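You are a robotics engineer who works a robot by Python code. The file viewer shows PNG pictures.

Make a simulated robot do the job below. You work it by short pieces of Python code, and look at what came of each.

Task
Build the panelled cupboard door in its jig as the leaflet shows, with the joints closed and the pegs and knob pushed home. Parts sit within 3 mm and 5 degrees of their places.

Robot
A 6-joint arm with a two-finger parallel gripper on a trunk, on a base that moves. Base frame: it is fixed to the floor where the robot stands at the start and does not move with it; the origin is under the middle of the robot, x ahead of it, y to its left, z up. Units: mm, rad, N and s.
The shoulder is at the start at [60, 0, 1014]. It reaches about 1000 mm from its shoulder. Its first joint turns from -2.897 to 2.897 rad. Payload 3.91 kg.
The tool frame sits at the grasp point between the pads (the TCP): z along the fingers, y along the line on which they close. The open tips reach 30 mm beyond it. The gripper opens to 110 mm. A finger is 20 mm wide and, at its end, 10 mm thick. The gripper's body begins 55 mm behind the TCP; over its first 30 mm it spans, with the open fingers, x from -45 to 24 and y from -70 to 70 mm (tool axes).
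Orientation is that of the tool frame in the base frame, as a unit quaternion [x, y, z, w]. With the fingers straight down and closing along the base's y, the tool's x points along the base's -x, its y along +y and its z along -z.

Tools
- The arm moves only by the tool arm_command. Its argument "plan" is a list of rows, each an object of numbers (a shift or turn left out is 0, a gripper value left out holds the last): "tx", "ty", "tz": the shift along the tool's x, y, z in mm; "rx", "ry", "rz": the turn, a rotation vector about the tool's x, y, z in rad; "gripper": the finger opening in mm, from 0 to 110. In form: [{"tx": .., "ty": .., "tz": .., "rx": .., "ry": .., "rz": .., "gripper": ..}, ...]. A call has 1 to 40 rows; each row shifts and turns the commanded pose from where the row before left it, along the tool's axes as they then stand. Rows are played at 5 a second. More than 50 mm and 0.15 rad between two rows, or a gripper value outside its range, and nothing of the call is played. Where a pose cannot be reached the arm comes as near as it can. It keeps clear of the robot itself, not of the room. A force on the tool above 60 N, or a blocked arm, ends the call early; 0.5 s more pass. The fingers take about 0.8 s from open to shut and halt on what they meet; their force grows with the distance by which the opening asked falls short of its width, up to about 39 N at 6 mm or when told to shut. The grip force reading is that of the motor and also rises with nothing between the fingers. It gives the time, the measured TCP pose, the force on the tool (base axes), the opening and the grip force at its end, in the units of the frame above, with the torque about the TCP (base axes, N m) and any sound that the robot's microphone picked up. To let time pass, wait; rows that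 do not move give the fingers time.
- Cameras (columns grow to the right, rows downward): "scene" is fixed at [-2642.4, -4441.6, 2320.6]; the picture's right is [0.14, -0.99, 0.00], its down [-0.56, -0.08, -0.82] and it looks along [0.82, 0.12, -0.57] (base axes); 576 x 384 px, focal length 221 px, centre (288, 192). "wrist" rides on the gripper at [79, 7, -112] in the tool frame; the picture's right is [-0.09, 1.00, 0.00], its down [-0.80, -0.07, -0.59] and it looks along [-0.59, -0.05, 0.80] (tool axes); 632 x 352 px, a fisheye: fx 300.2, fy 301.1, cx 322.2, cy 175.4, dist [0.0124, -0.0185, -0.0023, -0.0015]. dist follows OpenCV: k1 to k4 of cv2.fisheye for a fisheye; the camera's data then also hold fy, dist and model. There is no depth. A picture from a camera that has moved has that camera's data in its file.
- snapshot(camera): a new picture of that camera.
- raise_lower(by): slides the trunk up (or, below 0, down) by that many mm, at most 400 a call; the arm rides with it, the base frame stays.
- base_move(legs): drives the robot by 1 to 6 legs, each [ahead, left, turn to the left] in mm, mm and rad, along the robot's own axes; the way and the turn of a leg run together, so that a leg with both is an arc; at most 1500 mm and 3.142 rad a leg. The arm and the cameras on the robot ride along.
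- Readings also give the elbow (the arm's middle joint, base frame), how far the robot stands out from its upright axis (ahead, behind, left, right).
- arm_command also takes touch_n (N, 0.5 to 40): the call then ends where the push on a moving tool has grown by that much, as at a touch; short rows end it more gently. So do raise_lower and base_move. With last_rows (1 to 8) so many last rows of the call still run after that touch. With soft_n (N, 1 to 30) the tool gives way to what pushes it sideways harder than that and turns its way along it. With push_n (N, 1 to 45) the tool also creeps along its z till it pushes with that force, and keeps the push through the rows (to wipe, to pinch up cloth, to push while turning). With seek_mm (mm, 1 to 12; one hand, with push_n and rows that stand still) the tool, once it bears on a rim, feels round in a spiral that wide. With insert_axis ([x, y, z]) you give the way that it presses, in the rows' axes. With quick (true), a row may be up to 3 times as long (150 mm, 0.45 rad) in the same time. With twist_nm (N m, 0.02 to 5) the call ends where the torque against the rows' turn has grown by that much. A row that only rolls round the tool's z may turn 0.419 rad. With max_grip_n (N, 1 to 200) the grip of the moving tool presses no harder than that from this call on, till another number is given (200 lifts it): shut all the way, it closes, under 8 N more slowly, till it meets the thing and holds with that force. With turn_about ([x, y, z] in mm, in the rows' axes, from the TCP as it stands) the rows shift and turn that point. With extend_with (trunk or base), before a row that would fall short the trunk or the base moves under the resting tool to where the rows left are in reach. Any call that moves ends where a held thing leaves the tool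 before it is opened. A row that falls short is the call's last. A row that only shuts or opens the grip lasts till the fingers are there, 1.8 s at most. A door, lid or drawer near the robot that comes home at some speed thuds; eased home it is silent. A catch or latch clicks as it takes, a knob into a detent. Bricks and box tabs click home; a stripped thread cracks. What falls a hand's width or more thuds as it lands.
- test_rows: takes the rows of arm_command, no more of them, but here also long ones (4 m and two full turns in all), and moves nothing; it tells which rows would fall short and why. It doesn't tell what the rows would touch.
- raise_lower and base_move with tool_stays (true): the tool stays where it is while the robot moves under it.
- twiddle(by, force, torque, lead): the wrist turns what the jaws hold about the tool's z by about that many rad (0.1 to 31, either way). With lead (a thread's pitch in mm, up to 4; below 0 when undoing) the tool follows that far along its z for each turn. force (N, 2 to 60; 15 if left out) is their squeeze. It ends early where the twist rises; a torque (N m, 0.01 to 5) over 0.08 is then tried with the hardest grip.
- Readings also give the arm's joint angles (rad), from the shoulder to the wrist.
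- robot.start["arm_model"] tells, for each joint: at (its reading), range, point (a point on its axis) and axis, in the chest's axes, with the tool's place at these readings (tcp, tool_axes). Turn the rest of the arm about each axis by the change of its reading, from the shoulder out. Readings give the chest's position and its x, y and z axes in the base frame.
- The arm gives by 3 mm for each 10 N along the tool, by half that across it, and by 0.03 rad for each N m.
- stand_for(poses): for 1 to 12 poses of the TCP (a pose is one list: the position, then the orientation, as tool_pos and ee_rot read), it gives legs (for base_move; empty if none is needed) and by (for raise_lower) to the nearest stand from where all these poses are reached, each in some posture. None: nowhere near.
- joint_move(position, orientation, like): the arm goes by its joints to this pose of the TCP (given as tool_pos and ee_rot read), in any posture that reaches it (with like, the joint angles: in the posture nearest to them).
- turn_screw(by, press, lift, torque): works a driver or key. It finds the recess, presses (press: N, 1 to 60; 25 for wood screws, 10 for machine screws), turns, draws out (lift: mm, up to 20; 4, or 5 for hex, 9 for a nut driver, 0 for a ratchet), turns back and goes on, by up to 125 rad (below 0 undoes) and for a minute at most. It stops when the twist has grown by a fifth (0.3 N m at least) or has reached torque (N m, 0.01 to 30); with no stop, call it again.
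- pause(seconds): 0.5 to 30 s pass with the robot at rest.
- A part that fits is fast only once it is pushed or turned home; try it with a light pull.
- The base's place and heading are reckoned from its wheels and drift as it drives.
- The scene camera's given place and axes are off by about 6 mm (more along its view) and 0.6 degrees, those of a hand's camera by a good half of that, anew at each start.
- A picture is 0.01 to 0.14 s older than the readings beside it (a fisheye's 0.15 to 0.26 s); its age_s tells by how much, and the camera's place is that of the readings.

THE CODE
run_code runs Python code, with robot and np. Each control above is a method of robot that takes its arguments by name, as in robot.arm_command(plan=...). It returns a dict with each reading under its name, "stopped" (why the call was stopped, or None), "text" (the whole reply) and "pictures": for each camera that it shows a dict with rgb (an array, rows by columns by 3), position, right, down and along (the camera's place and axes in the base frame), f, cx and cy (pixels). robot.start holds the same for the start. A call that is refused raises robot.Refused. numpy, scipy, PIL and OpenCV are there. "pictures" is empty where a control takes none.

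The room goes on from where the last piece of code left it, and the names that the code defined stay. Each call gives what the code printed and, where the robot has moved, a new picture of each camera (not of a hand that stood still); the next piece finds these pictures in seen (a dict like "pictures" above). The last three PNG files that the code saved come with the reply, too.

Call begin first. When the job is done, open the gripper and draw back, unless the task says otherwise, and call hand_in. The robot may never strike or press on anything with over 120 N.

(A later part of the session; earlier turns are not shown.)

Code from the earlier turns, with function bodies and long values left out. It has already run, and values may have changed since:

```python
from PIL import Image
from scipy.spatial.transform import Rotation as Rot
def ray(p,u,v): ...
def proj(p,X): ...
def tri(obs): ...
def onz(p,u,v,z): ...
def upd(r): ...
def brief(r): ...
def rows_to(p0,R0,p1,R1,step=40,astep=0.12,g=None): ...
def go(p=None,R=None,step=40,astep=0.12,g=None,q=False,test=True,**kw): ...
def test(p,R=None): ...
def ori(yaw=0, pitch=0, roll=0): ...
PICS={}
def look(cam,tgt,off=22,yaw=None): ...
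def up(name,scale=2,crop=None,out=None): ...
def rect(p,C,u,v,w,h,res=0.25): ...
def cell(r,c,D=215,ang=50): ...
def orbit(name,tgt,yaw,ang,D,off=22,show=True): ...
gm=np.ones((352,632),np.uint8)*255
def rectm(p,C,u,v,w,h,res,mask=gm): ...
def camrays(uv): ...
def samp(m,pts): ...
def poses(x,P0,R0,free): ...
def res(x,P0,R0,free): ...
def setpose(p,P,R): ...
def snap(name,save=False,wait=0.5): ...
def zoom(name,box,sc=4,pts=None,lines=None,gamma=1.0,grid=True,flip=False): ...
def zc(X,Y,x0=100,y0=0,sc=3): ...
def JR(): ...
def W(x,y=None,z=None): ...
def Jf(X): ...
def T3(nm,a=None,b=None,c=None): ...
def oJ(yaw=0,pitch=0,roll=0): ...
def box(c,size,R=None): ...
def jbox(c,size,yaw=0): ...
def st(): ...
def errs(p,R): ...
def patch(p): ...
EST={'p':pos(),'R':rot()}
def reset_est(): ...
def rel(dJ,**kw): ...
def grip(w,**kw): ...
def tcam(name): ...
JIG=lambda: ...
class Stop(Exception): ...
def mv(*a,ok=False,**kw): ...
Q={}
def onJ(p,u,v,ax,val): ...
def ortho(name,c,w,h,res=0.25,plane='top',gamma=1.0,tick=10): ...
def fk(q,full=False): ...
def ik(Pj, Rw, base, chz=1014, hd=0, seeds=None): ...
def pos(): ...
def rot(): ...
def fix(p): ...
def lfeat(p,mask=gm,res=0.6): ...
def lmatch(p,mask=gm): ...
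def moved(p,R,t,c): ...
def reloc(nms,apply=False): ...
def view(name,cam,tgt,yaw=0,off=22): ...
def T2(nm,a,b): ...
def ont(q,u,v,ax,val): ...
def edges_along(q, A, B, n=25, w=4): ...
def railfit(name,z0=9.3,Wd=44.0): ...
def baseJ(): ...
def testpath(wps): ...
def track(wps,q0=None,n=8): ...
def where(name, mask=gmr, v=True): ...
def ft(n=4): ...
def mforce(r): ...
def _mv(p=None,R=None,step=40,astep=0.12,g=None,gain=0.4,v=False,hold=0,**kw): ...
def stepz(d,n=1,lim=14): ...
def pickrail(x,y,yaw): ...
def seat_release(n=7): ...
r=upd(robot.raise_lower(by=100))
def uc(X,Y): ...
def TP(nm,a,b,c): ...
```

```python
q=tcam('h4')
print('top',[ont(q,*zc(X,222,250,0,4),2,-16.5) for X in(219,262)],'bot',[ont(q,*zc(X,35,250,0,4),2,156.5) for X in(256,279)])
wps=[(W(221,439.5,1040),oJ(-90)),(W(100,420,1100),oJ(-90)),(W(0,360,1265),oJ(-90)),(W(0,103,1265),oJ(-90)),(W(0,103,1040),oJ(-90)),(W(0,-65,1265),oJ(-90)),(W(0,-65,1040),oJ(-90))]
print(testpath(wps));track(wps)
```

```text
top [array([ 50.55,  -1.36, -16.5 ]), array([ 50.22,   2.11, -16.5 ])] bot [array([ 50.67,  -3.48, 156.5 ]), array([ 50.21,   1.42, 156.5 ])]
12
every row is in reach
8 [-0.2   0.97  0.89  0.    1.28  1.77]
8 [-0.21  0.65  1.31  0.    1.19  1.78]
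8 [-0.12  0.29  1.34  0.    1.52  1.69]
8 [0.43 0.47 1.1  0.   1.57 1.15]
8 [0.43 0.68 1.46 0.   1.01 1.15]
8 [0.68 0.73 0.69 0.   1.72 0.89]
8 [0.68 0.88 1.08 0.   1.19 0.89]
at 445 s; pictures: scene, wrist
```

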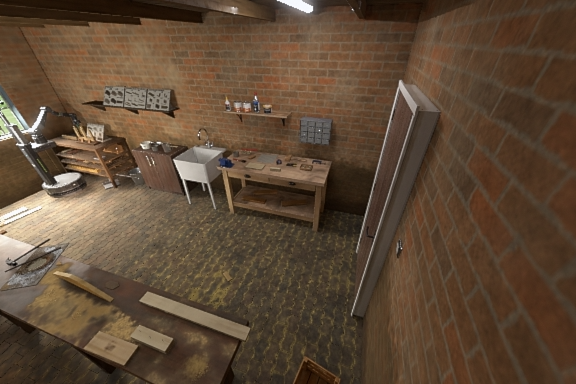

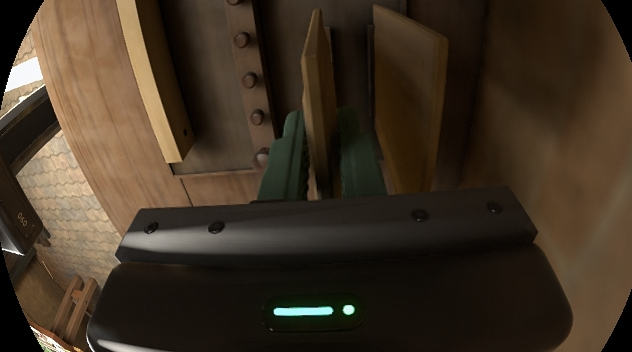

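```python
for w in wps[:3]: mv(*w,step=13)
mv(W(0,101.5,1265),oJ(-90),step=13,v=True)
mv(W(0,101.5,1252),oJ(-90),step=6,v=True)
snap('q1')
RAILS=lambda y0=-1.2: sum([jbox([0,y0+y,978.5],[22,44,160])+jbox([0,y0+y,1074],[8,26,31]) for y in(-168,0,168)],[])
zoom('q1',(250,0,400,130),6,gamma=0.8,lines=RAILS()).save('a.png');zoom('q1',(250,0,400,130),6,gamma=0.8).save('b.png')
```

```text
J [  -1.02  101.07 1265.3 ] z [0.001, 0.002, -1.0] y [1.0, -0.001, 0.001] FJ [-0.4 -0.7 -0.9] TJ [ 0.04 -0.01  0.01] w 14.5 gf 39.3 stop None
J [   0.3   101.07 1252.3 ] z [0.001, 0.004, -1.0] y [1.0, -0.001, 0.001] FJ [-0.7 -0.1 -1.5] TJ [ 0.07 -0.01  0.02] w 14.5 gf 39.0 stop None
at 460 s; pictures: scene, wrist, a.png, b.png
```

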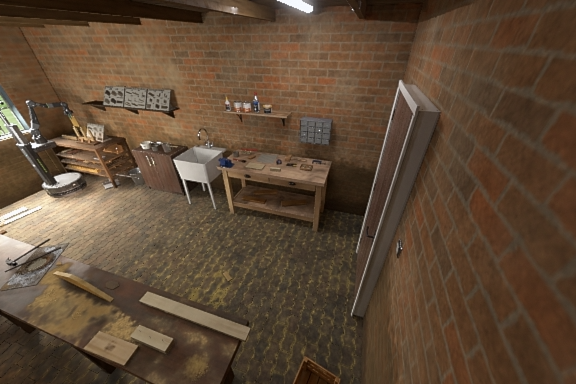

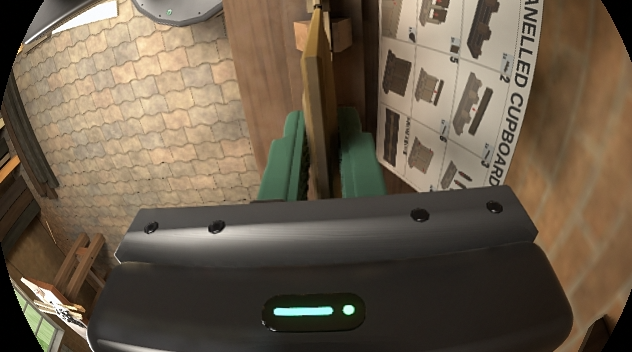

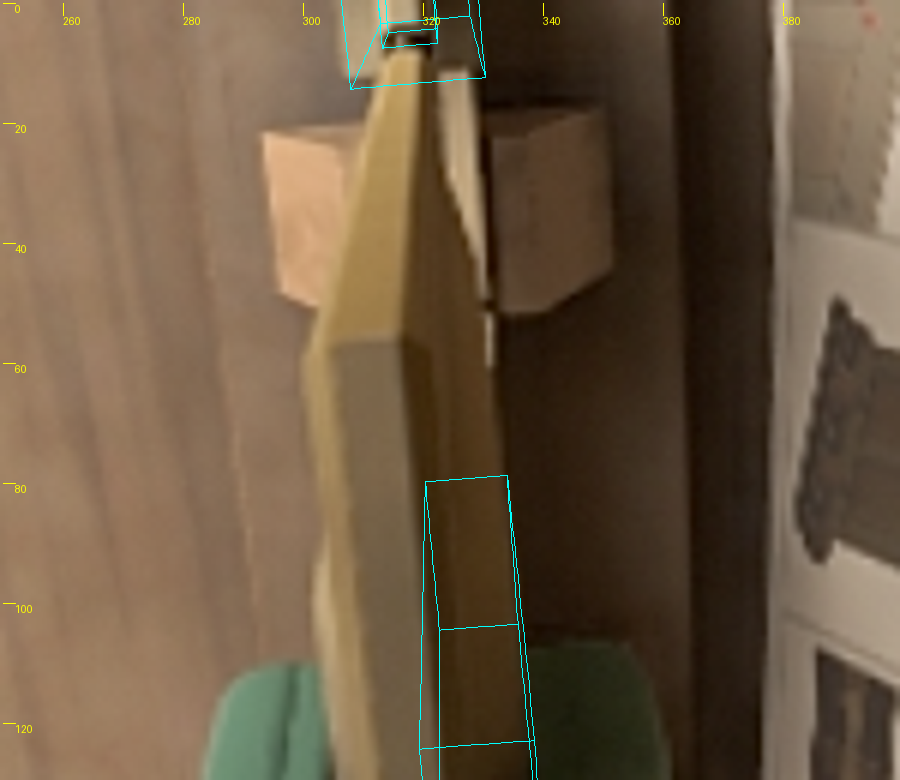

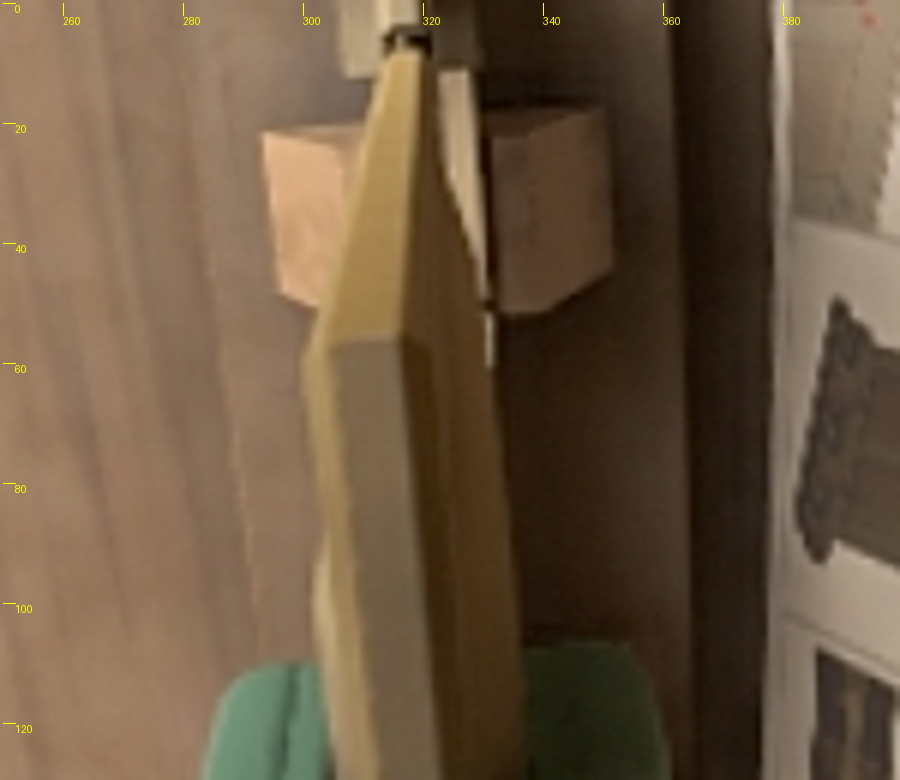

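```python
rel([0.2,0.4,0])
rel([0,0,-32],step=2.5,touch_n=4,v=True)
F=stepz([0,0,-1.5],8,6)
snap('q2');zoom('q2',(250,0,400,130),6,gamma=0.8).save('b.png')
```

```text
J [   1.06  102.7  1219.8 ] z [0.001, 0.004, -1.0] y [1.0, -0.001, 0.001] FJ [ 0.1 -0.5 -1. ] TJ [ 0.03 -0.03 -0.02] w 14.5 gf 38.4 stop None
[   0.1   102.35 1216.7 ] F [ 0.  -0.6 -2.2] T [-0.04 -0.01  0.  ]
[   0.18  101.86 1216.6 ] F [-0.2 -0.3 -2.1] T [ 0.06 -0.04 -0.01]
[  -0.74  102.53 1214.8 ] F [ 0.3 -0.4 -0.1] T [ 0.06 -0.01  0.03]
[  -0.99  102.18 1214.6 ] F [ 0.1 -1.   4. ] T [ 0.19  0.03 -0.02]
[  -0.87  102.71 1214.7 ] F [ 0.1 -1.8  6.6] T [ 0.18 -0.   -0.01]
at 468 s; pictures: scene, wrist, b.png
```

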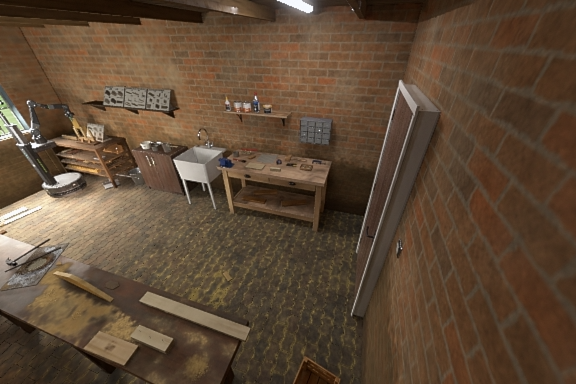

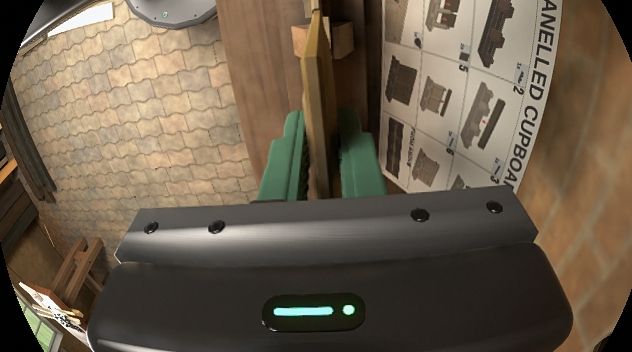

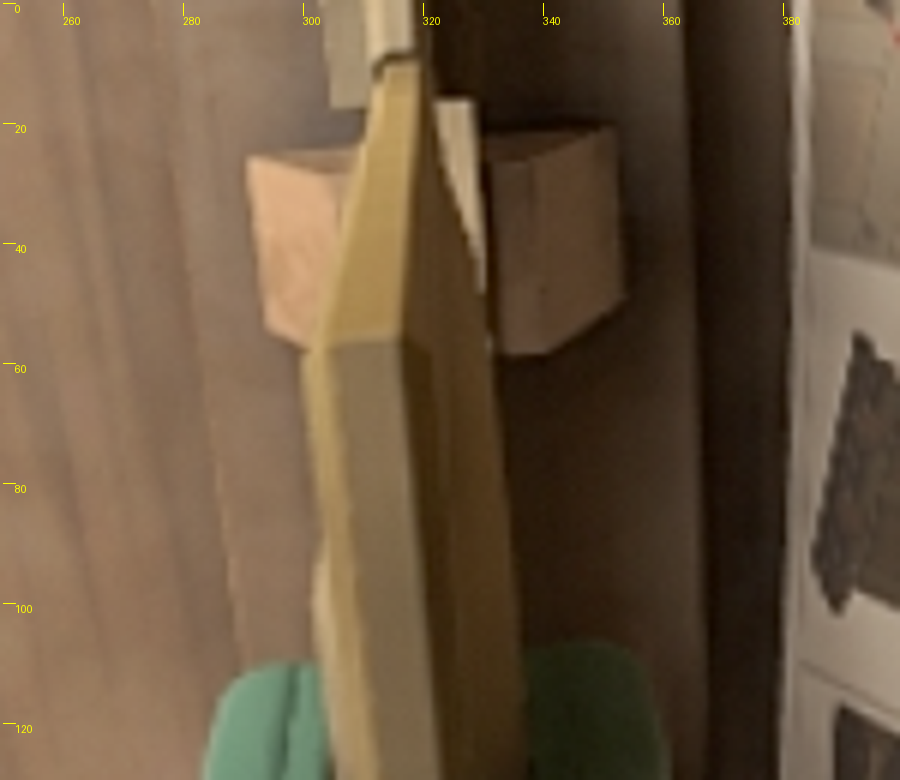

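```python
rel([0,0,5],step=2.5)
rel([0,-1.3,0])
F=stepz([0,0,-1.5],7,5)
```

```text
[  -0.39  100.96 1216.3 ] F [-0.2  0.3 -0.8] T [-0.03 -0.02  0.02]
[  -0.64  101.23 1215.8 ] F [-0.1  1.   2.8] T [-0.23 -0.01 -0.01]
[  -1.85  101.24 1214.7 ] F [0.1 1.5 5.2] T [-0.36 -0.04  0.01]
at 472 s; pictures: scene, wrist
```

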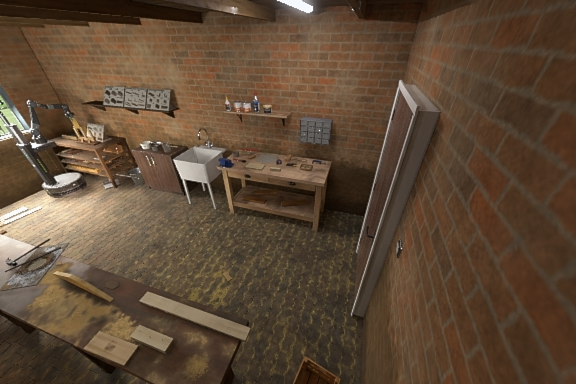

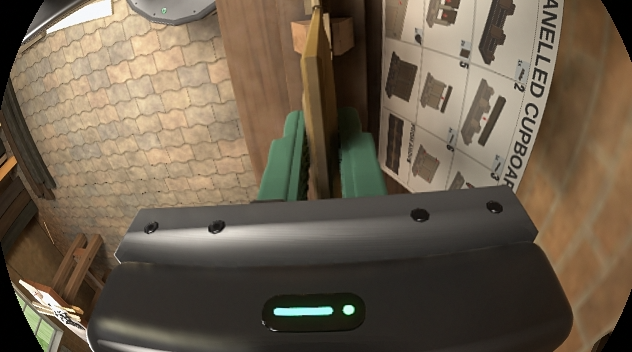

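```python
rel([0,0,4.5],step=2.5)
rel([0,0.7,0])
F=stepz([0,0,-1.5],7,5)
```

```text
[   0.45  101.4  1216.3 ] F [-0.  -0.1 -1.5] T [ 0.05  0.01 -0.03]
[   0.86  101.36 1212.7 ] F [-0.2 -0.1 -1.9] T [0.01 0.01 0.03]
[  -0.88  101.49 1212.4 ] F [-0.   0.  -2.3] T [ 0.06  0.02 -0.01]
[   0.41  102.3  1211.5 ] F [ 0.4 -0.2 -2.2] T [0.07 0.02 0.02]
[  -0.05  102.63 1209.3 ] F [-0.6  0.2 -2.1] T [ 0.02 -0.05  0.  ]
[   1.25  102.13 1208.6 ] F [-0.2 -0.2 -1.8] T [ 0.01  0.01 -0.01]
[   0.03  103.46 1206.1 ] F [-0.  -0.2 -1.9] T [ 0.05 -0.02  0.  ]
at 479 s; pictures: scene, wrist
```

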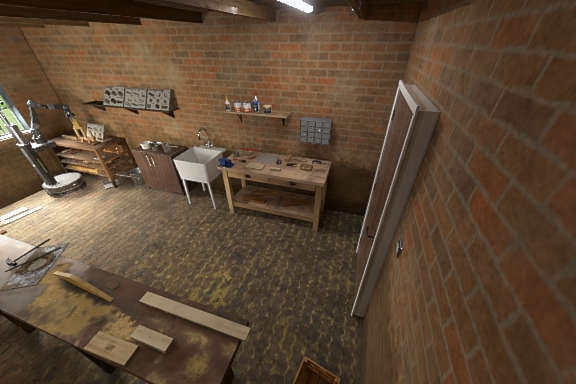

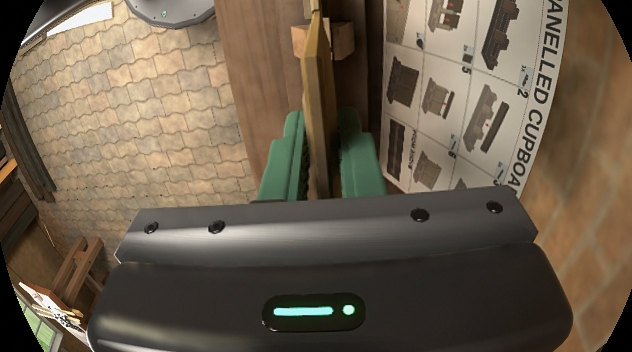

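```python
def slide(zend,seg=20,lim=8):
    while EST['p'][2]>zend+0.5:
        d=min(seg,EST['p'][2]-zend)
        r=rel([0,0,-d],step=4,touch_n=lim,ok=True,hold=3)
        F=mforce(r);print(Jf(pos()),F.round(1),JR().inv().apply(r['wrist_torque']).round(2))
        if r['stopped']: return False
        c=np.clip(F[:2]*0.4,-0.8,0.8)
        if np.abs(F[:2]).max()>0.7: rel([c[0],c[1],0])
    return True
if slide(1062):
    F=stepz([0,0,-2],12,6)
```

```text
[   0.43  102.81 1185.2 ] [-0.   0.1 -2. ] [0.01 0.01 0.  ]
[   1.29  101.83 1165.3 ] [-0.1  0.2 -2.3] [ 0.04 -0.   -0.03]
[   0.31  101.68 1146.7 ] [ 0.4 -0.  -2.3] [0.   0.   0.01]
[  -0.43  100.55 1127.3 ] [ 0.  -0.4 -2. ] [ 0.04  0.01 -0.01]
[   0.21  102.27 1108.1 ] [ 0.  -0.1 -2. ] [ 0.03  0.01 -0.02]
[   0.49  102.41 1085.1 ] [-0.2  0.2 -2. ] [0.07 0.02 0.01]
[   0.22  103.49 1067.5 ] [-0.6 -0.6 -1.8] [-0.01  0.13 -0.06]
[   0.92  102.28 1060.4 ] [-0.5 -1.3 -2. ] [-0.13  0.05 -0.06]
[  -0.88  101.49 1058.3 ] F [-0.1  0.  -2.1] T [ 0.04  0.04 -0.02]
[   1.61  101.07 1055.8 ] F [-0.5 -0.1 -1.5] T [-0.01  0.05 -0.06]
[   0.19  101.15 1055.  ] F [-0.5 -0.1 -2.5] T [ 0.02  0.04 -0.03]
[  -0.26  101.39 1053.2 ] F [-0.3  0.  -1.9] T [ 0.02  0.06 -0.03]
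[  -0.65  101.93 1049.  ] F [-0.6 -0.2 -2. ] T [ 0.04  0.06 -0.05]
[   0.44  102.1  1048.5 ] F [-0.7  0.1 -1.7] T [-0.02  0.12 -0.07]
[   0.3   101.07 1048.4 ] F [-0.8  0.6  1.2] T [ 0.01  0.06 -0.06]
[  -0.01  101.12 1048.4 ] F [-0.7  0.4  6.4] T [ 0.07  0.06 -0.05]
at 501 s; pictures: scene, wrist
```

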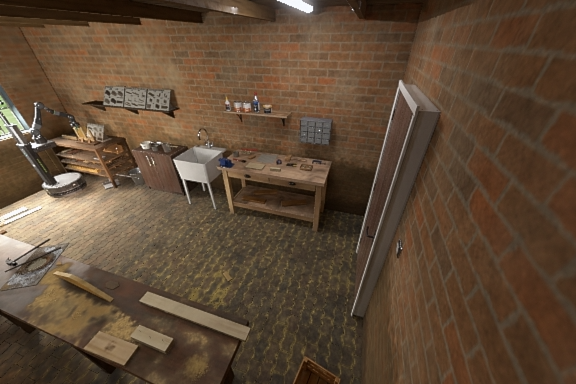

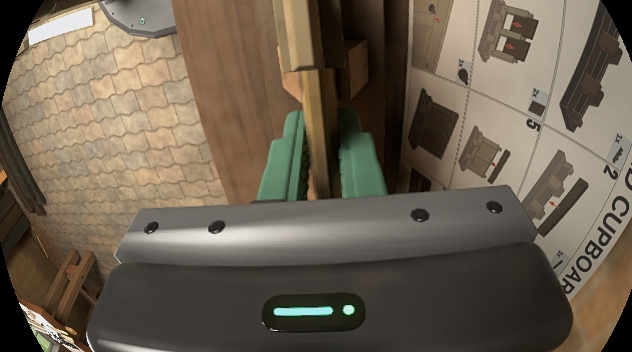

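```python
rel([0,0,2.5]);grip(36)
rel([0,0,110],step=20)
mv(W(0,30,1160),oJ(-90),step=25);snap('q3')
mv(W(40,400,1160),oJ(-90),step=35,g=32)
mv(W(276.5,438.8,1060),oJ(-90),step=30)
mv(W(276.5,438.8,1015),oJ(-90),step=20,v=True)
snap('g12')
zoom('g12',(250,0,400,210),4,gamma=0.7,lines=jbox([276.5,418.8,892.5],[6,138,173])).save('a.png')
zoom('q3',(250,0,400,210),4,gamma=0.8,lines=RAILS()).save('b.png')
```

```text
J [ 276.97  438.58 1014.2 ] z [-0.0, 0.003, -1.0] y [1.0, -0.001, -0.0] FJ [-0.2 -0.1  0.2] TJ [ 0.06 -0.02  0.02] w 32.4 gf 0.0 stop None
at 513 s; pictures: scene, wrist, a.png, b.png
```

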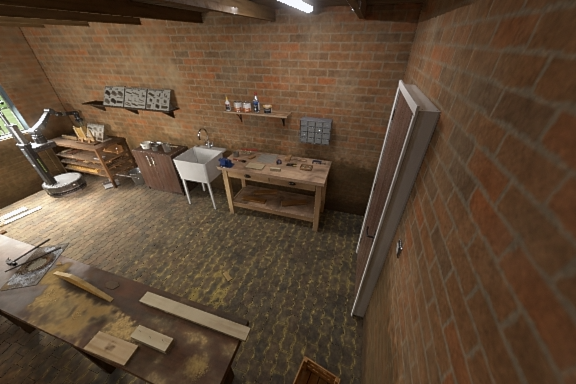

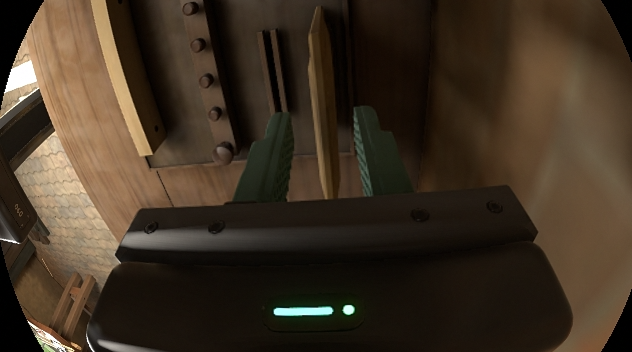

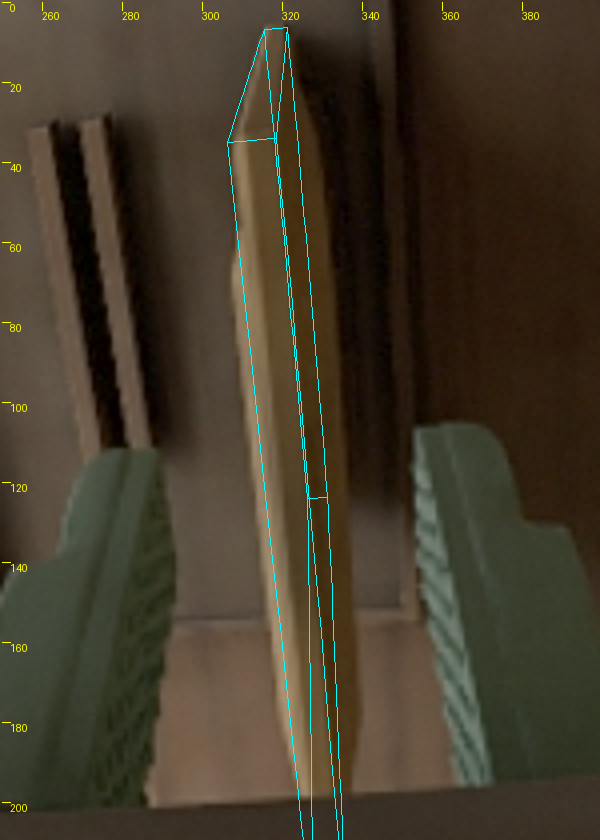

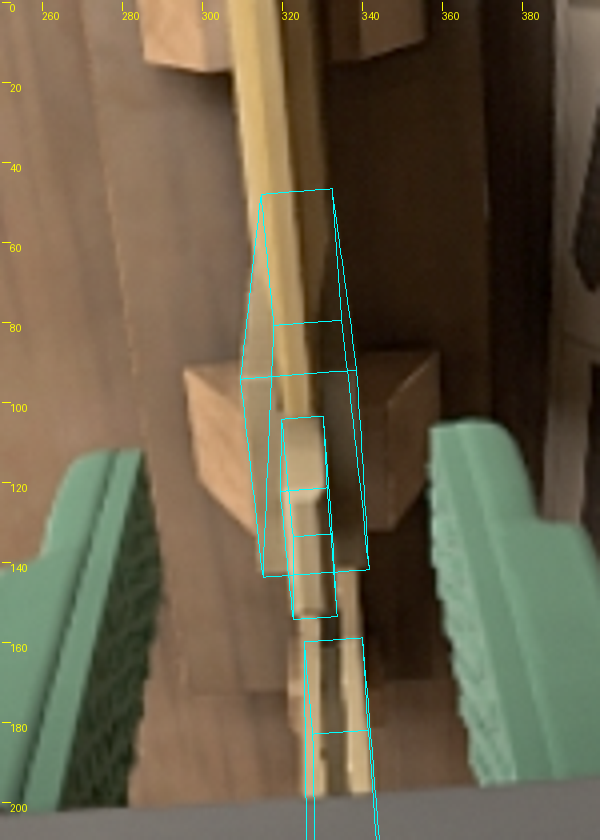

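```python
mv(W(277,438.8,962.5),oJ(-90),step=10,touch_n=4,v=True)
grip(0);st()
rel([0,0,30],step=4,v=True)
snap('h5')
Image.fromarray(np.hstack([np.array(zoom(n,(280,0,360,110),7,gamma=0.7)) for n in('h4','h5')])).save('a.png')
for w in [(W(260,439,1030),oJ(-90)),(W(100,420,1100),oJ(-90)),(W(0,360,1265),oJ(-90))]: mv(*w,step=13)
mv(W(0,-60,1265),oJ(-90),step=13,v=True)
mv(W(0,-66.5,1252),oJ(-90),step=6,v=True)
snap('q4')
Image.fromarray(np.hstack([np.array(zoom(n,(280,0,360,110),7,gamma=0.8)) for n in('q1','q4')])).save('b.png')
```

```text
J [277.51 438.96 964.2 ] z [-0.001, -0.004, -1.0] y [1.0, 0.002, -0.001] FJ [ 0.   0.  -0.2] TJ [ 0.02 -0.02  0.02] w 32.4 gf 0.0 stop None
J [277.7  439.09 964.2 ] z [-0.002, -0.006, -1.0] y [1.0, 0.002, -0.002] FJ [ 0.4  0.1 -0.7] TJ [-0.02 -0.    0.01] w 14.3 gf 39.1 stop None
J [277.05 438.08 992.1 ] z [-0.002, -0.006, -1.0] y [1.0, 0.002, -0.002] FJ [-0.6  0.2 -3.4] TJ [0.02 0.   0.01] w 14.3 gf 39.0 stop None
J [  -0.25  -59.14 1263.5 ] z [-0.003, 0.005, -1.0] y [1.0, -0.001, -0.003] FJ [-0.4  0.2 -1.9] TJ [-0.    0.02  0.04] w 14.3 gf 38.7 stop None
J [  -0.51  -66.57 1251.  ] z [-0.003, 0.005, -1.0] y [1.0, -0.001, -0.003] FJ [-0.5  1.  -1.6] TJ [ 0.05  0.03 -0.02] w 14.3 gf 39.1 stop None
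at 536 s; pictures: scene, wrist, a.png, b.png
```

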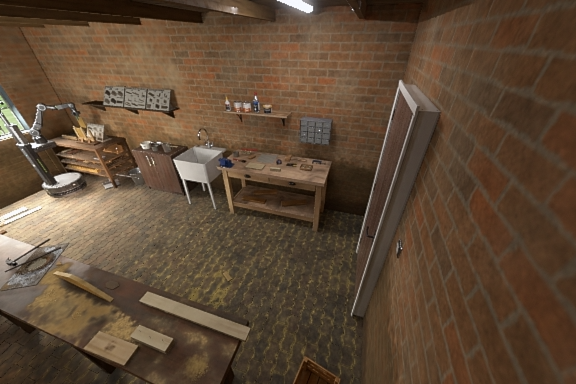

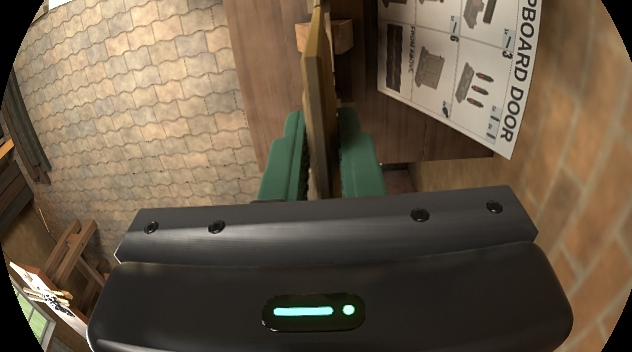

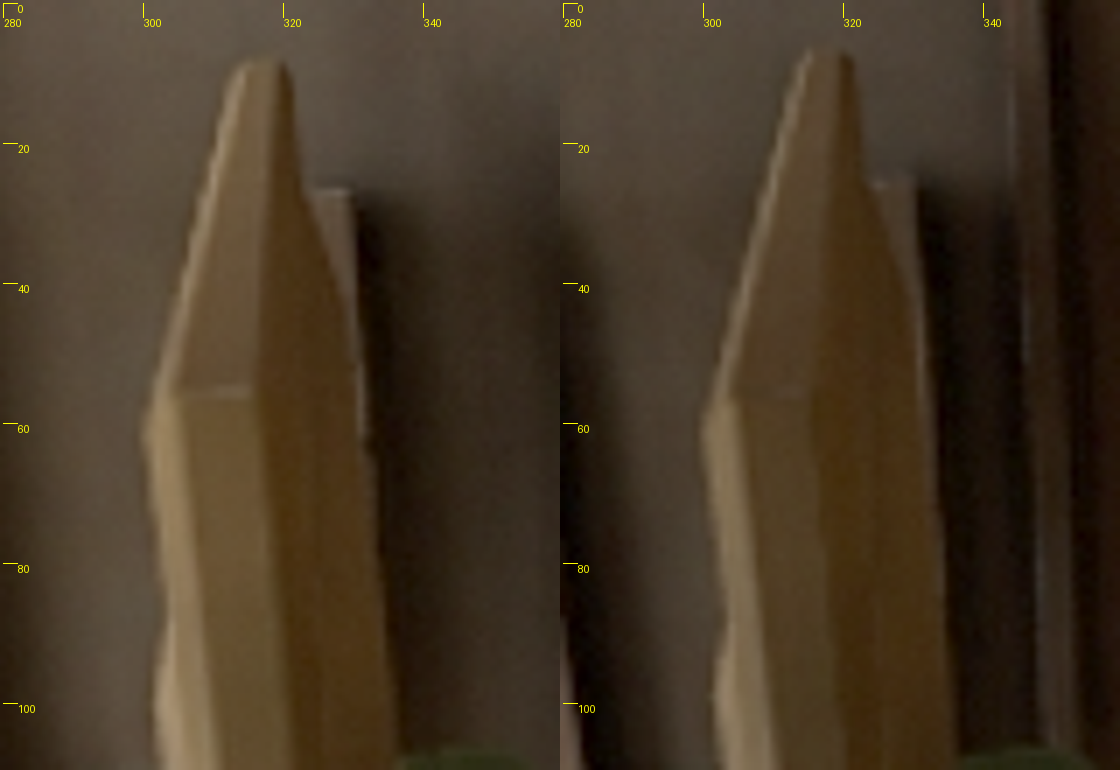

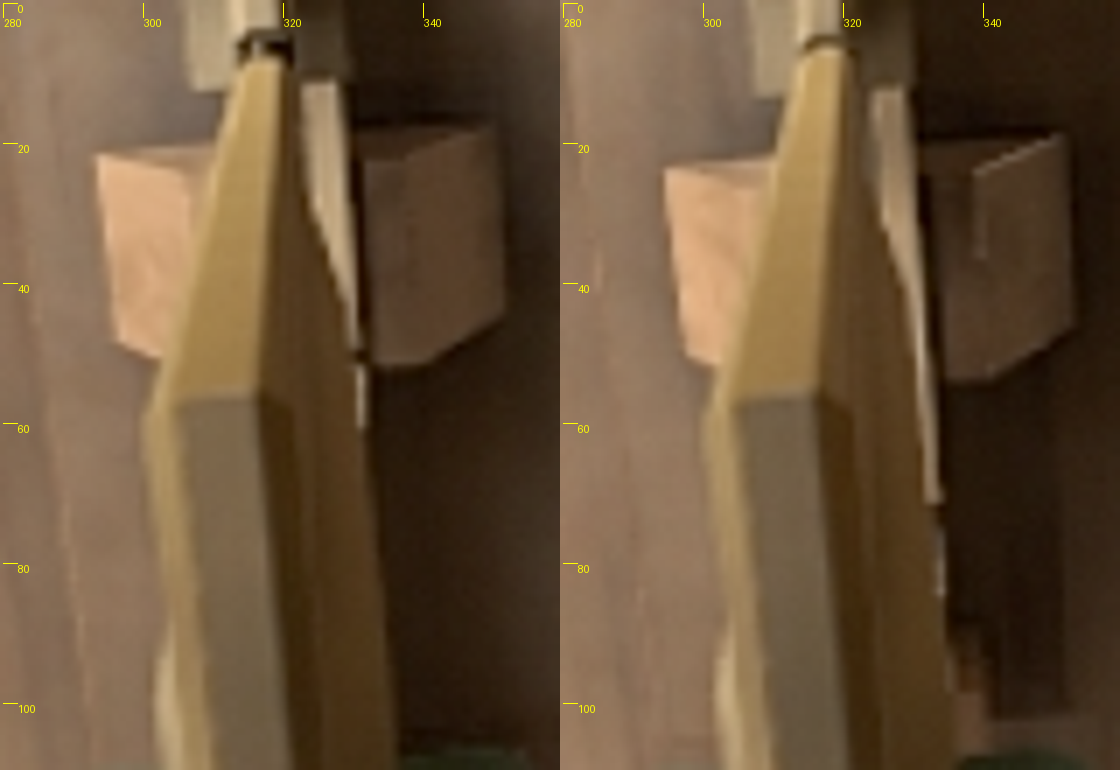

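```python
def rotJ(v,about=None,**kw):
    Rr=Rot.from_rotvec(JR().apply(v));c=EST['p'] if about is None else about
    kw.setdefault('gain',0)
    return mv(c+Rr.apply(EST['p']-c),Rr*EST['R'],**kw)
rotJ([-0.008,0,0]);rel([0.4,-0.9,0])
snap('q5')
Image.fromarray(np.hstack([np.array(zoom(n,(295,0,345,40),10,gamma=0.8)) for n in('q1','q5')])).save('b.png')
rel([0,0,-30],step=2.5,touch_n=4,v=True)
F=stepz([0,0,-1.5],8,4)
```

```text
J [   0.57  -67.62 1220.6 ] z [-0.003, -0.0, -1.0] y [1.0, -0.001, -0.003] FJ [ 0.5  0.4 -1.6] TJ [ 0.03 -0.01  0.05] w 14.3 gf 38.7 stop None
[   0.63  -66.7  1219.6 ] F [ 0.   0.2 -2.1] T [0.05 0.01 0.03]
[  -0.72  -67.11 1218.2 ] F [ 0.  -0.2 -2. ] T [0.02 0.02 0.04]
[  -0.32  -67.76 1216.8 ] F [ 0.   0.  -2.1] T [ 0.04 -0.    0.  ]
[   0.95  -66.14 1215.1 ] F [-0.3  0.2 -1.8] T [ 0.03  0.01 -0.01]
[  -0.26  -66.83 1213.8 ] F [ 0.1 -0.1 -2. ] T [ 0.04 -0.   -0.02]
[  -0.13  -66.41 1212.2 ] F [-0.5 -0.1 -1.4] T [ 0.02 -0.01  0.  ]
[  -1.09  -66.05 1211.6 ] F [ 0.1  0.  -2. ] T [ 0.02  0.02 -0.02]
[  -0.35  -66.24 1209.5 ] F [ 0.1  0.1 -1.8] T [ 0.02  0.01 -0.01]
at 548 s; pictures: scene, wrist, b.png
```

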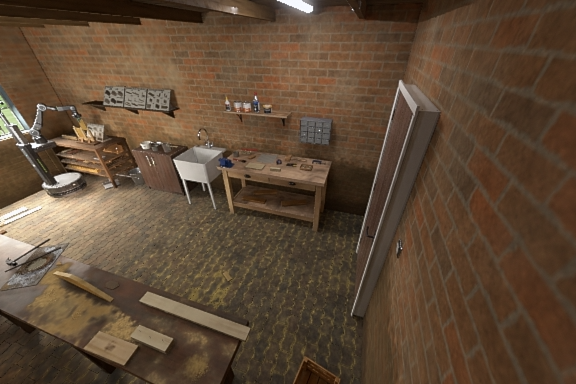

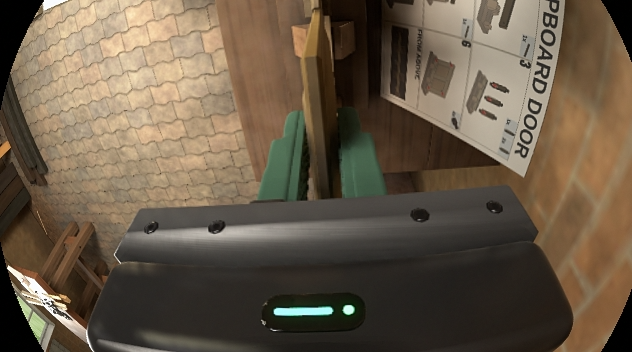

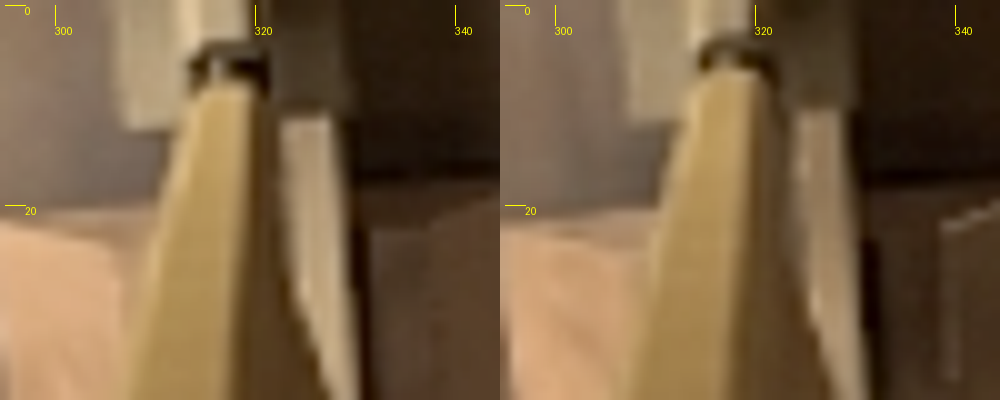

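```python
if slide(1062):
    F=stepz([0,0,-2],12,5)
```

```text
[  -0.94  -67.04 1188.9 ] [ 0.2 -0.  -2. ] [0.07 0.   0.01]
[   0.42  -67.34 1169.7 ] [-0.2  0.3 -2.2] [ 0.05 -0.04 -0.02]
[   0.03  -66.79 1149.4 ] [-0.2  0.3 -1.9] [0.07 0.   0.02]
[   1.86  -68.12 1127.7 ] [-0.2 -0.2 -2. ] [ 0.04 -0.01  0.  ]
[  -0.26  -66.23 1109.1 ] [-0.5  0.2 -1.8] [ 0.12  0.12 -0.01]
[   0.33  -67.35 1088.6 ] [-0.8  0.2 -1.9] [ 0.08  0.08 -0.04]
[  -0.66  -67.51 1069.5 ] [-0.1 -0.  -2. ] [ 0.08  0.   -0.01]
[   1.25  -68.72 1061.9 ] [-0.7  0.5 -1.8] [ 0.08  0.11 -0.01]
[  -0.17  -68.04 1059.7 ] F [-0.6  0.6 -1.9] T [ 0.11  0.09 -0.04]
[   1.51  -67.17 1057.4 ] F [-0.8  0.8 -0.9] T [0.11 0.18 0.  ]
[  -0.2   -67.23 1056.7 ] F [ 0.  -0.  -2.3] T [ 0.04  0.05 -0.02]
[  -0.11  -68.43 1053.  ] F [-0.6  0.3 -1.7] T [ 0.04  0.15 -0.03]
[   0.99  -67.04 1052.2 ] F [-0.7  0.7 -1.9] T [ 0.08  0.05 -0.02]
[  -0.55  -67.59 1050.  ] F [-1.1  0.2 -1.2] T [ 0.08  0.18 -0.03]
[  -0.61  -67.19 1049.  ] F [-0.4  1.4  1.7] T [-0.01  0.07 -0.03]
[  -0.4   -67.26 1049.  ] F [-0.9  1.4  7.4] T [-0.    0.13 -0.02]
at 569 s; pictures: scene, wrist
```

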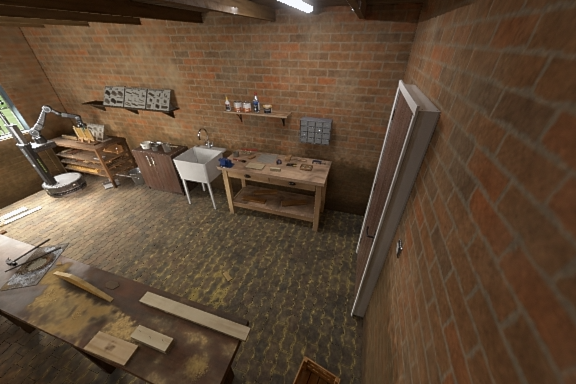

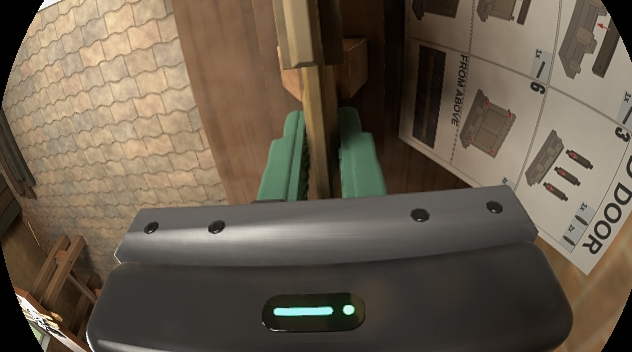

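```python
rel([0,0,2.5]);grip(36)
rel([0,0,100],step=20)
for nm,y in(('u1',-150),('u2',10),('u3',175)):
    mv(W(0,y,1150),oJ(-90),step=25);snap(nm);where(nm,gm)
Image.fromarray(np.hstack([np.array(zoom(n,(285,30,365,160),5,gamma=0.8,lines=RAILS())) for n in('u1','u2','u3')])).save('a.png')
Image.fromarray(np.hstack([np.array(zoom(n,(285,30,365,160),5,gamma=0.8)) for n in('u1','u2','u3')])).save('b.png')
```

```text
u1 348 vis [   0.52 -149.66 1149.47] read [   0.1  -150.69 1148.8 ] est [   0.45 -149.77 1150.44] rot vs est [ 0.11 -3.75 -0.61] sd [0.65 0.7  0.56 2.03 2.41 2.27]
u2 284 vis [  -0.83    8.41 1149.08] read [  -1.68    6.93 1149.6 ] est [  -1.46    7.77 1149.6 ] rot vs est [ 0.2  -3.81  0.89] sd [0.62 0.68 0.6  2.02 2.54 2.19]
u3 545 vis [   1.23  175.63 1149.99] read [   0.71  175.43 1150.9 ] est [   0.65  175.35 1150.72] rot vs est [-0.88 -4.01 -1.58] sd [0.65 0.79 0.52 2.14 2.3  2.49]
at 579 s; pictures: scene, wrist, a.png, b.png
```

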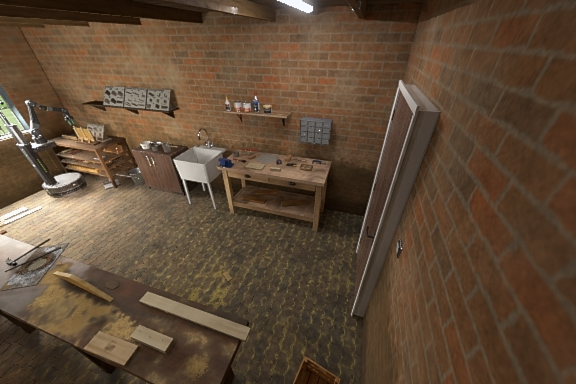

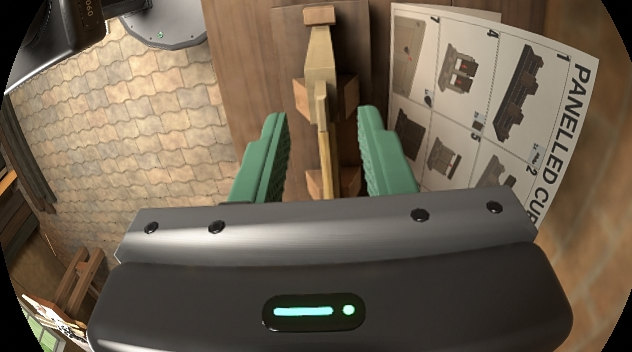

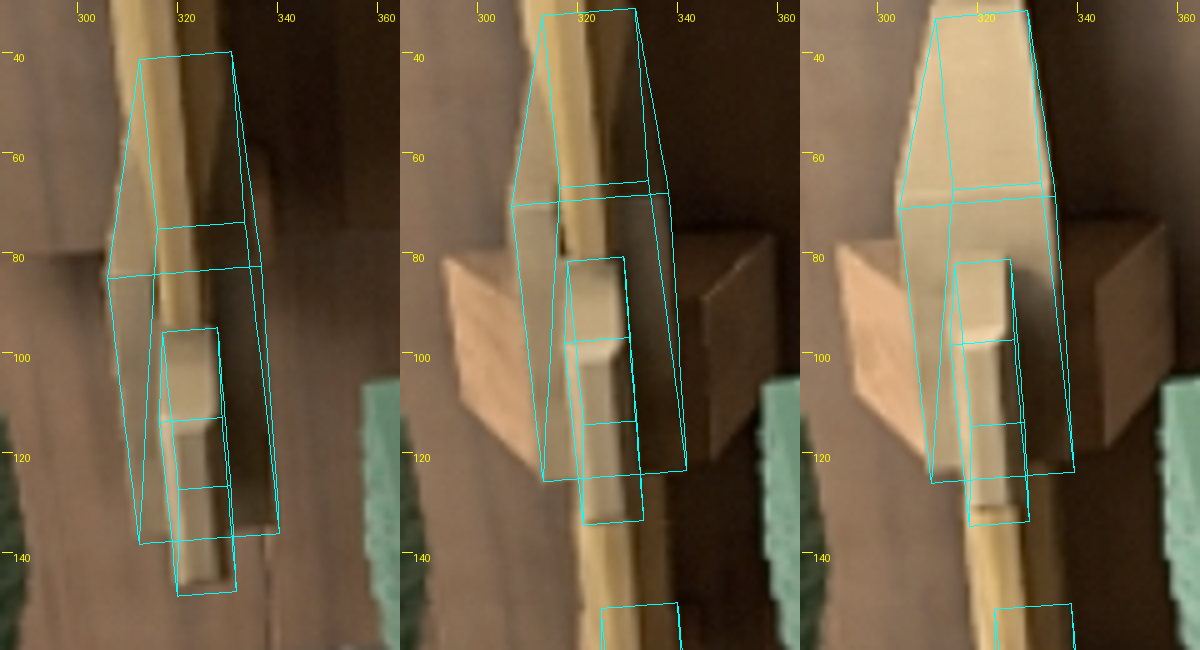

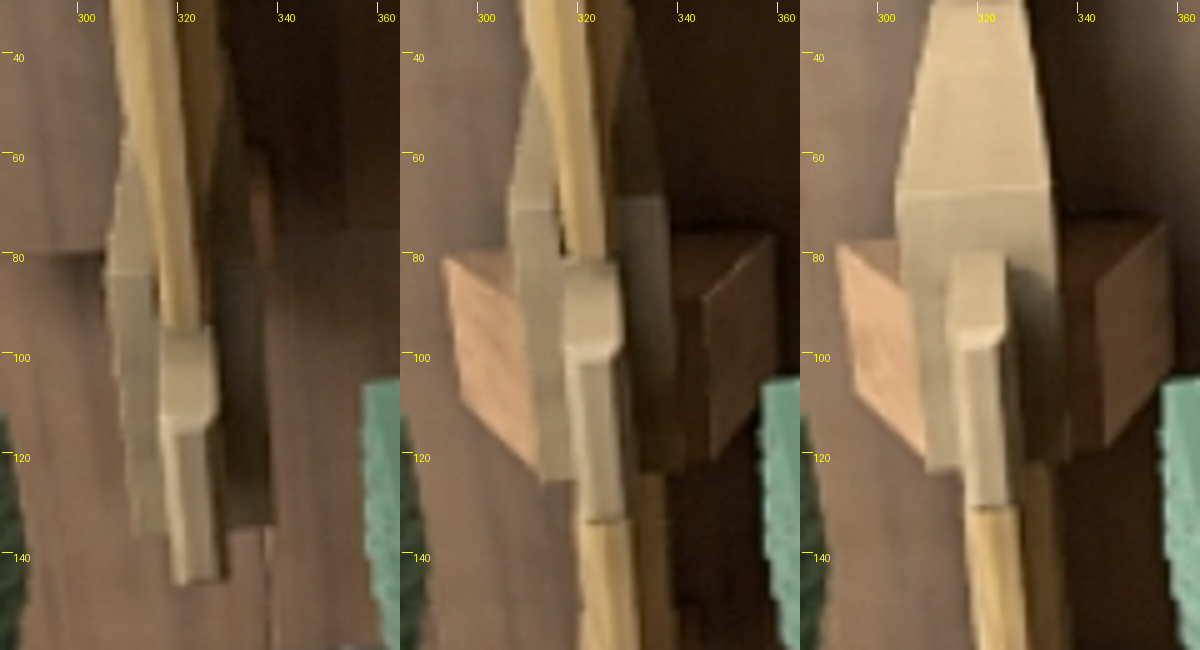

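```python
mv(W(40,330,1150),oJ(-90),step=30)
mv(W(48,370,930),oJ(-90),step=30);snap('v1')
mv(W(48,745,930),oJ(-90),step=30);snap('v2')
mv(W(48,545,930),oJ(-90),step=30);snap('v3')
S2=jbox([48,545.5,827.6],[22,380,44.4])
Image.fromarray(np.hstack([np.array(zoom(n,(285,0,365,180),5,gamma=0.7,lines=S2)) for n in('v1','v3','v2')])).save('a.png')
```

```text
at 590 s; pictures: scene, wrist, a.png
```

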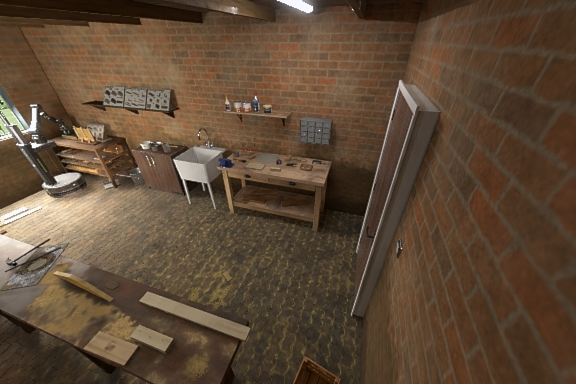

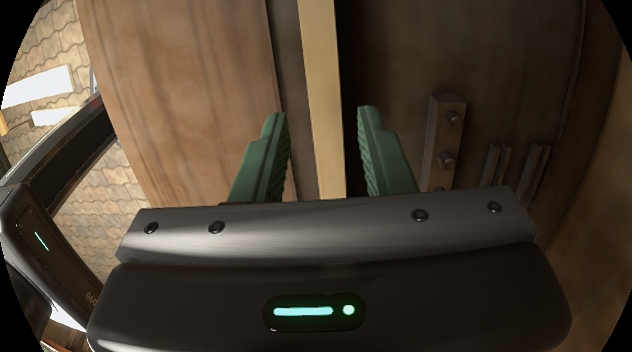

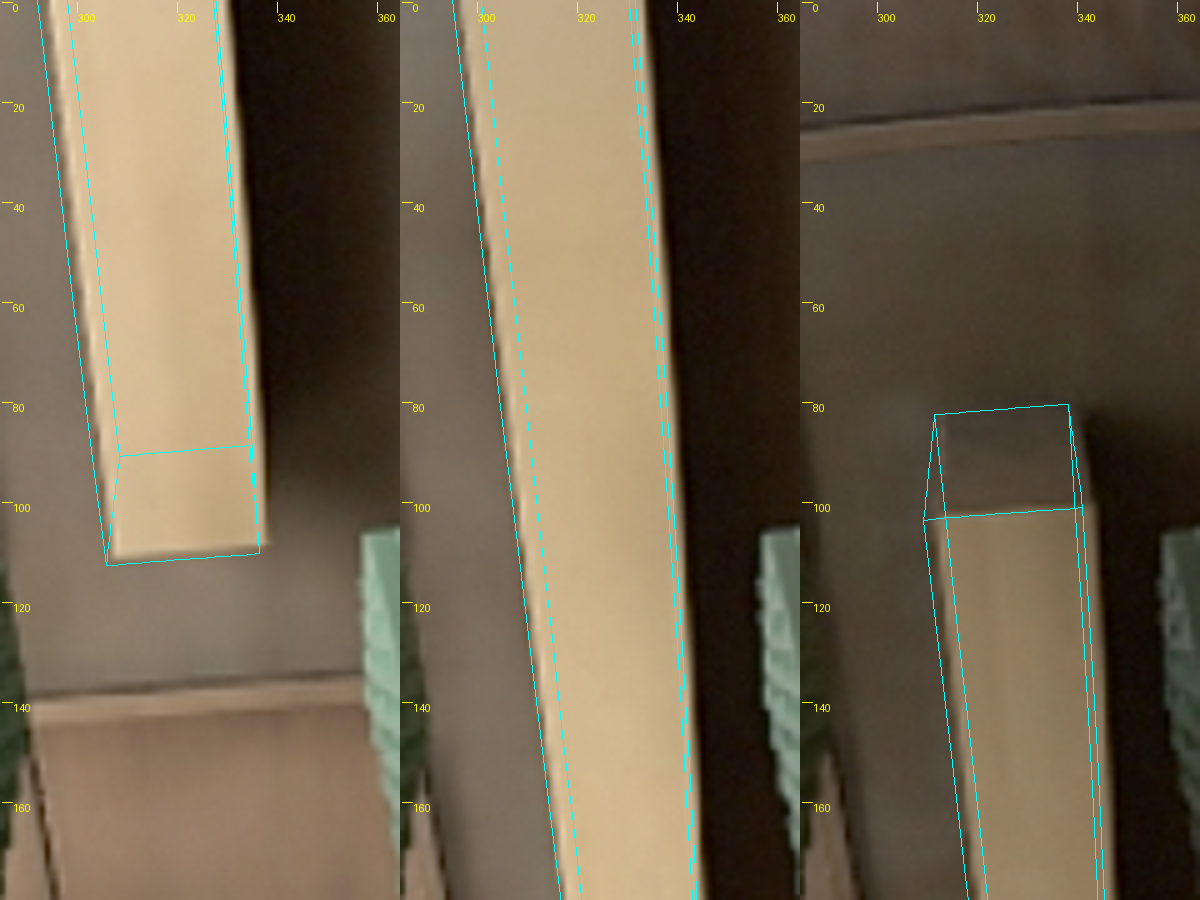

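```python
mv(W(49.4,546.2,895),oJ(-90.1),step=15)
mv(W(49.4,546.2,847),oJ(-90.1),step=12,touch_n=5,v=True)
snap('v4');print(Jf(PICS['v4']['position']),Jf(EST['p']))
grip(0);st()
rel([0,0,15],step=4,v=True)
snap('v5')
mv(W(10,440,1000),oJ(-90),step=10)
mv(W(0,430,1150),oJ(-90),step=10,v=True)
mv(W(0,100,1150),oJ(-90),step=11)
mv(W(-0.4,-0.5,1148),oJ(-90),step=11,v=True)
mv(W(-0.4,-0.5,1138),oJ(-90),step=5,v=True)
snap('v6');where('v6')
Image.fromarray(np.hstack([np.array(zoom(n,(260,0,380,200),4,gamma=0.8)) for n in('v5','v6')])).save('a.png')
```

```text
J [ 49.26 546.48 848.2 ] z [0.0, 0.0, -1.0] y [1.0, -0.001, 0.0] FJ [-0.3  0.1  0.7] TJ [0.01 0.01 0.03] w 36.4 gf 0.0 stop None
[ 56.36 621.5  961.83] [ 49.34 546.31 847.48]
J [ 48.79 547.52 848.7 ] z [-0.001, -0.002, -1.0] y [1.0, -0.001, -0.001] FJ [ 0.6 -0.1 -0.1] TJ [0.15 0.   0.03] w 21.8 gf 39.1 stop None
J [ 50.67 546.5  863.2 ] z [-0.001, -0.002, -1.0] y [1.0, -0.001, -0.001] FJ [-0.9  0.2 -1.3] TJ [-0.01  0.01  0.  ] w 21.8 gf 39.2 stop None
J [  -0.15  431.37 1150.7 ] z [-0.001, -0.002, -1.0] y [1.0, -0.001, -0.001] FJ [-0.2 -0.2 -0.9] TJ [-0.03 -0.02 -0.02] w 21.8 gf 39.7 stop None
J [  -1.32   -0.5  1148.1 ] z [0.0, 0.0, -1.0] y [1.0, -0.001, 0.0] FJ [-0.6  1.  -2.1] TJ [-0.01 -0.   -0.02] w 21.8 gf 39.2 stop None
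J [   0.49    0.19 1139.3 ] z [0.0, 0.0, -1.0] y [1.0, -0.001, 0.0] FJ [-0.5  0.  -2.2] TJ [ 0.   -0.02  0.02] w 21.8 gf 38.9 stop None
v6 267 vis [  -0.7     0.87 1138.59] read [   0.48    0.29 1139.4 ] est [  -0.04   -0.23 1138.52] rot vs est [-1.12  0.23 -0.48] sd [0.56 0.66 0.57 2.03 2.38 2.16]
at 616 s; pictures: scene, wrist, a.png
```

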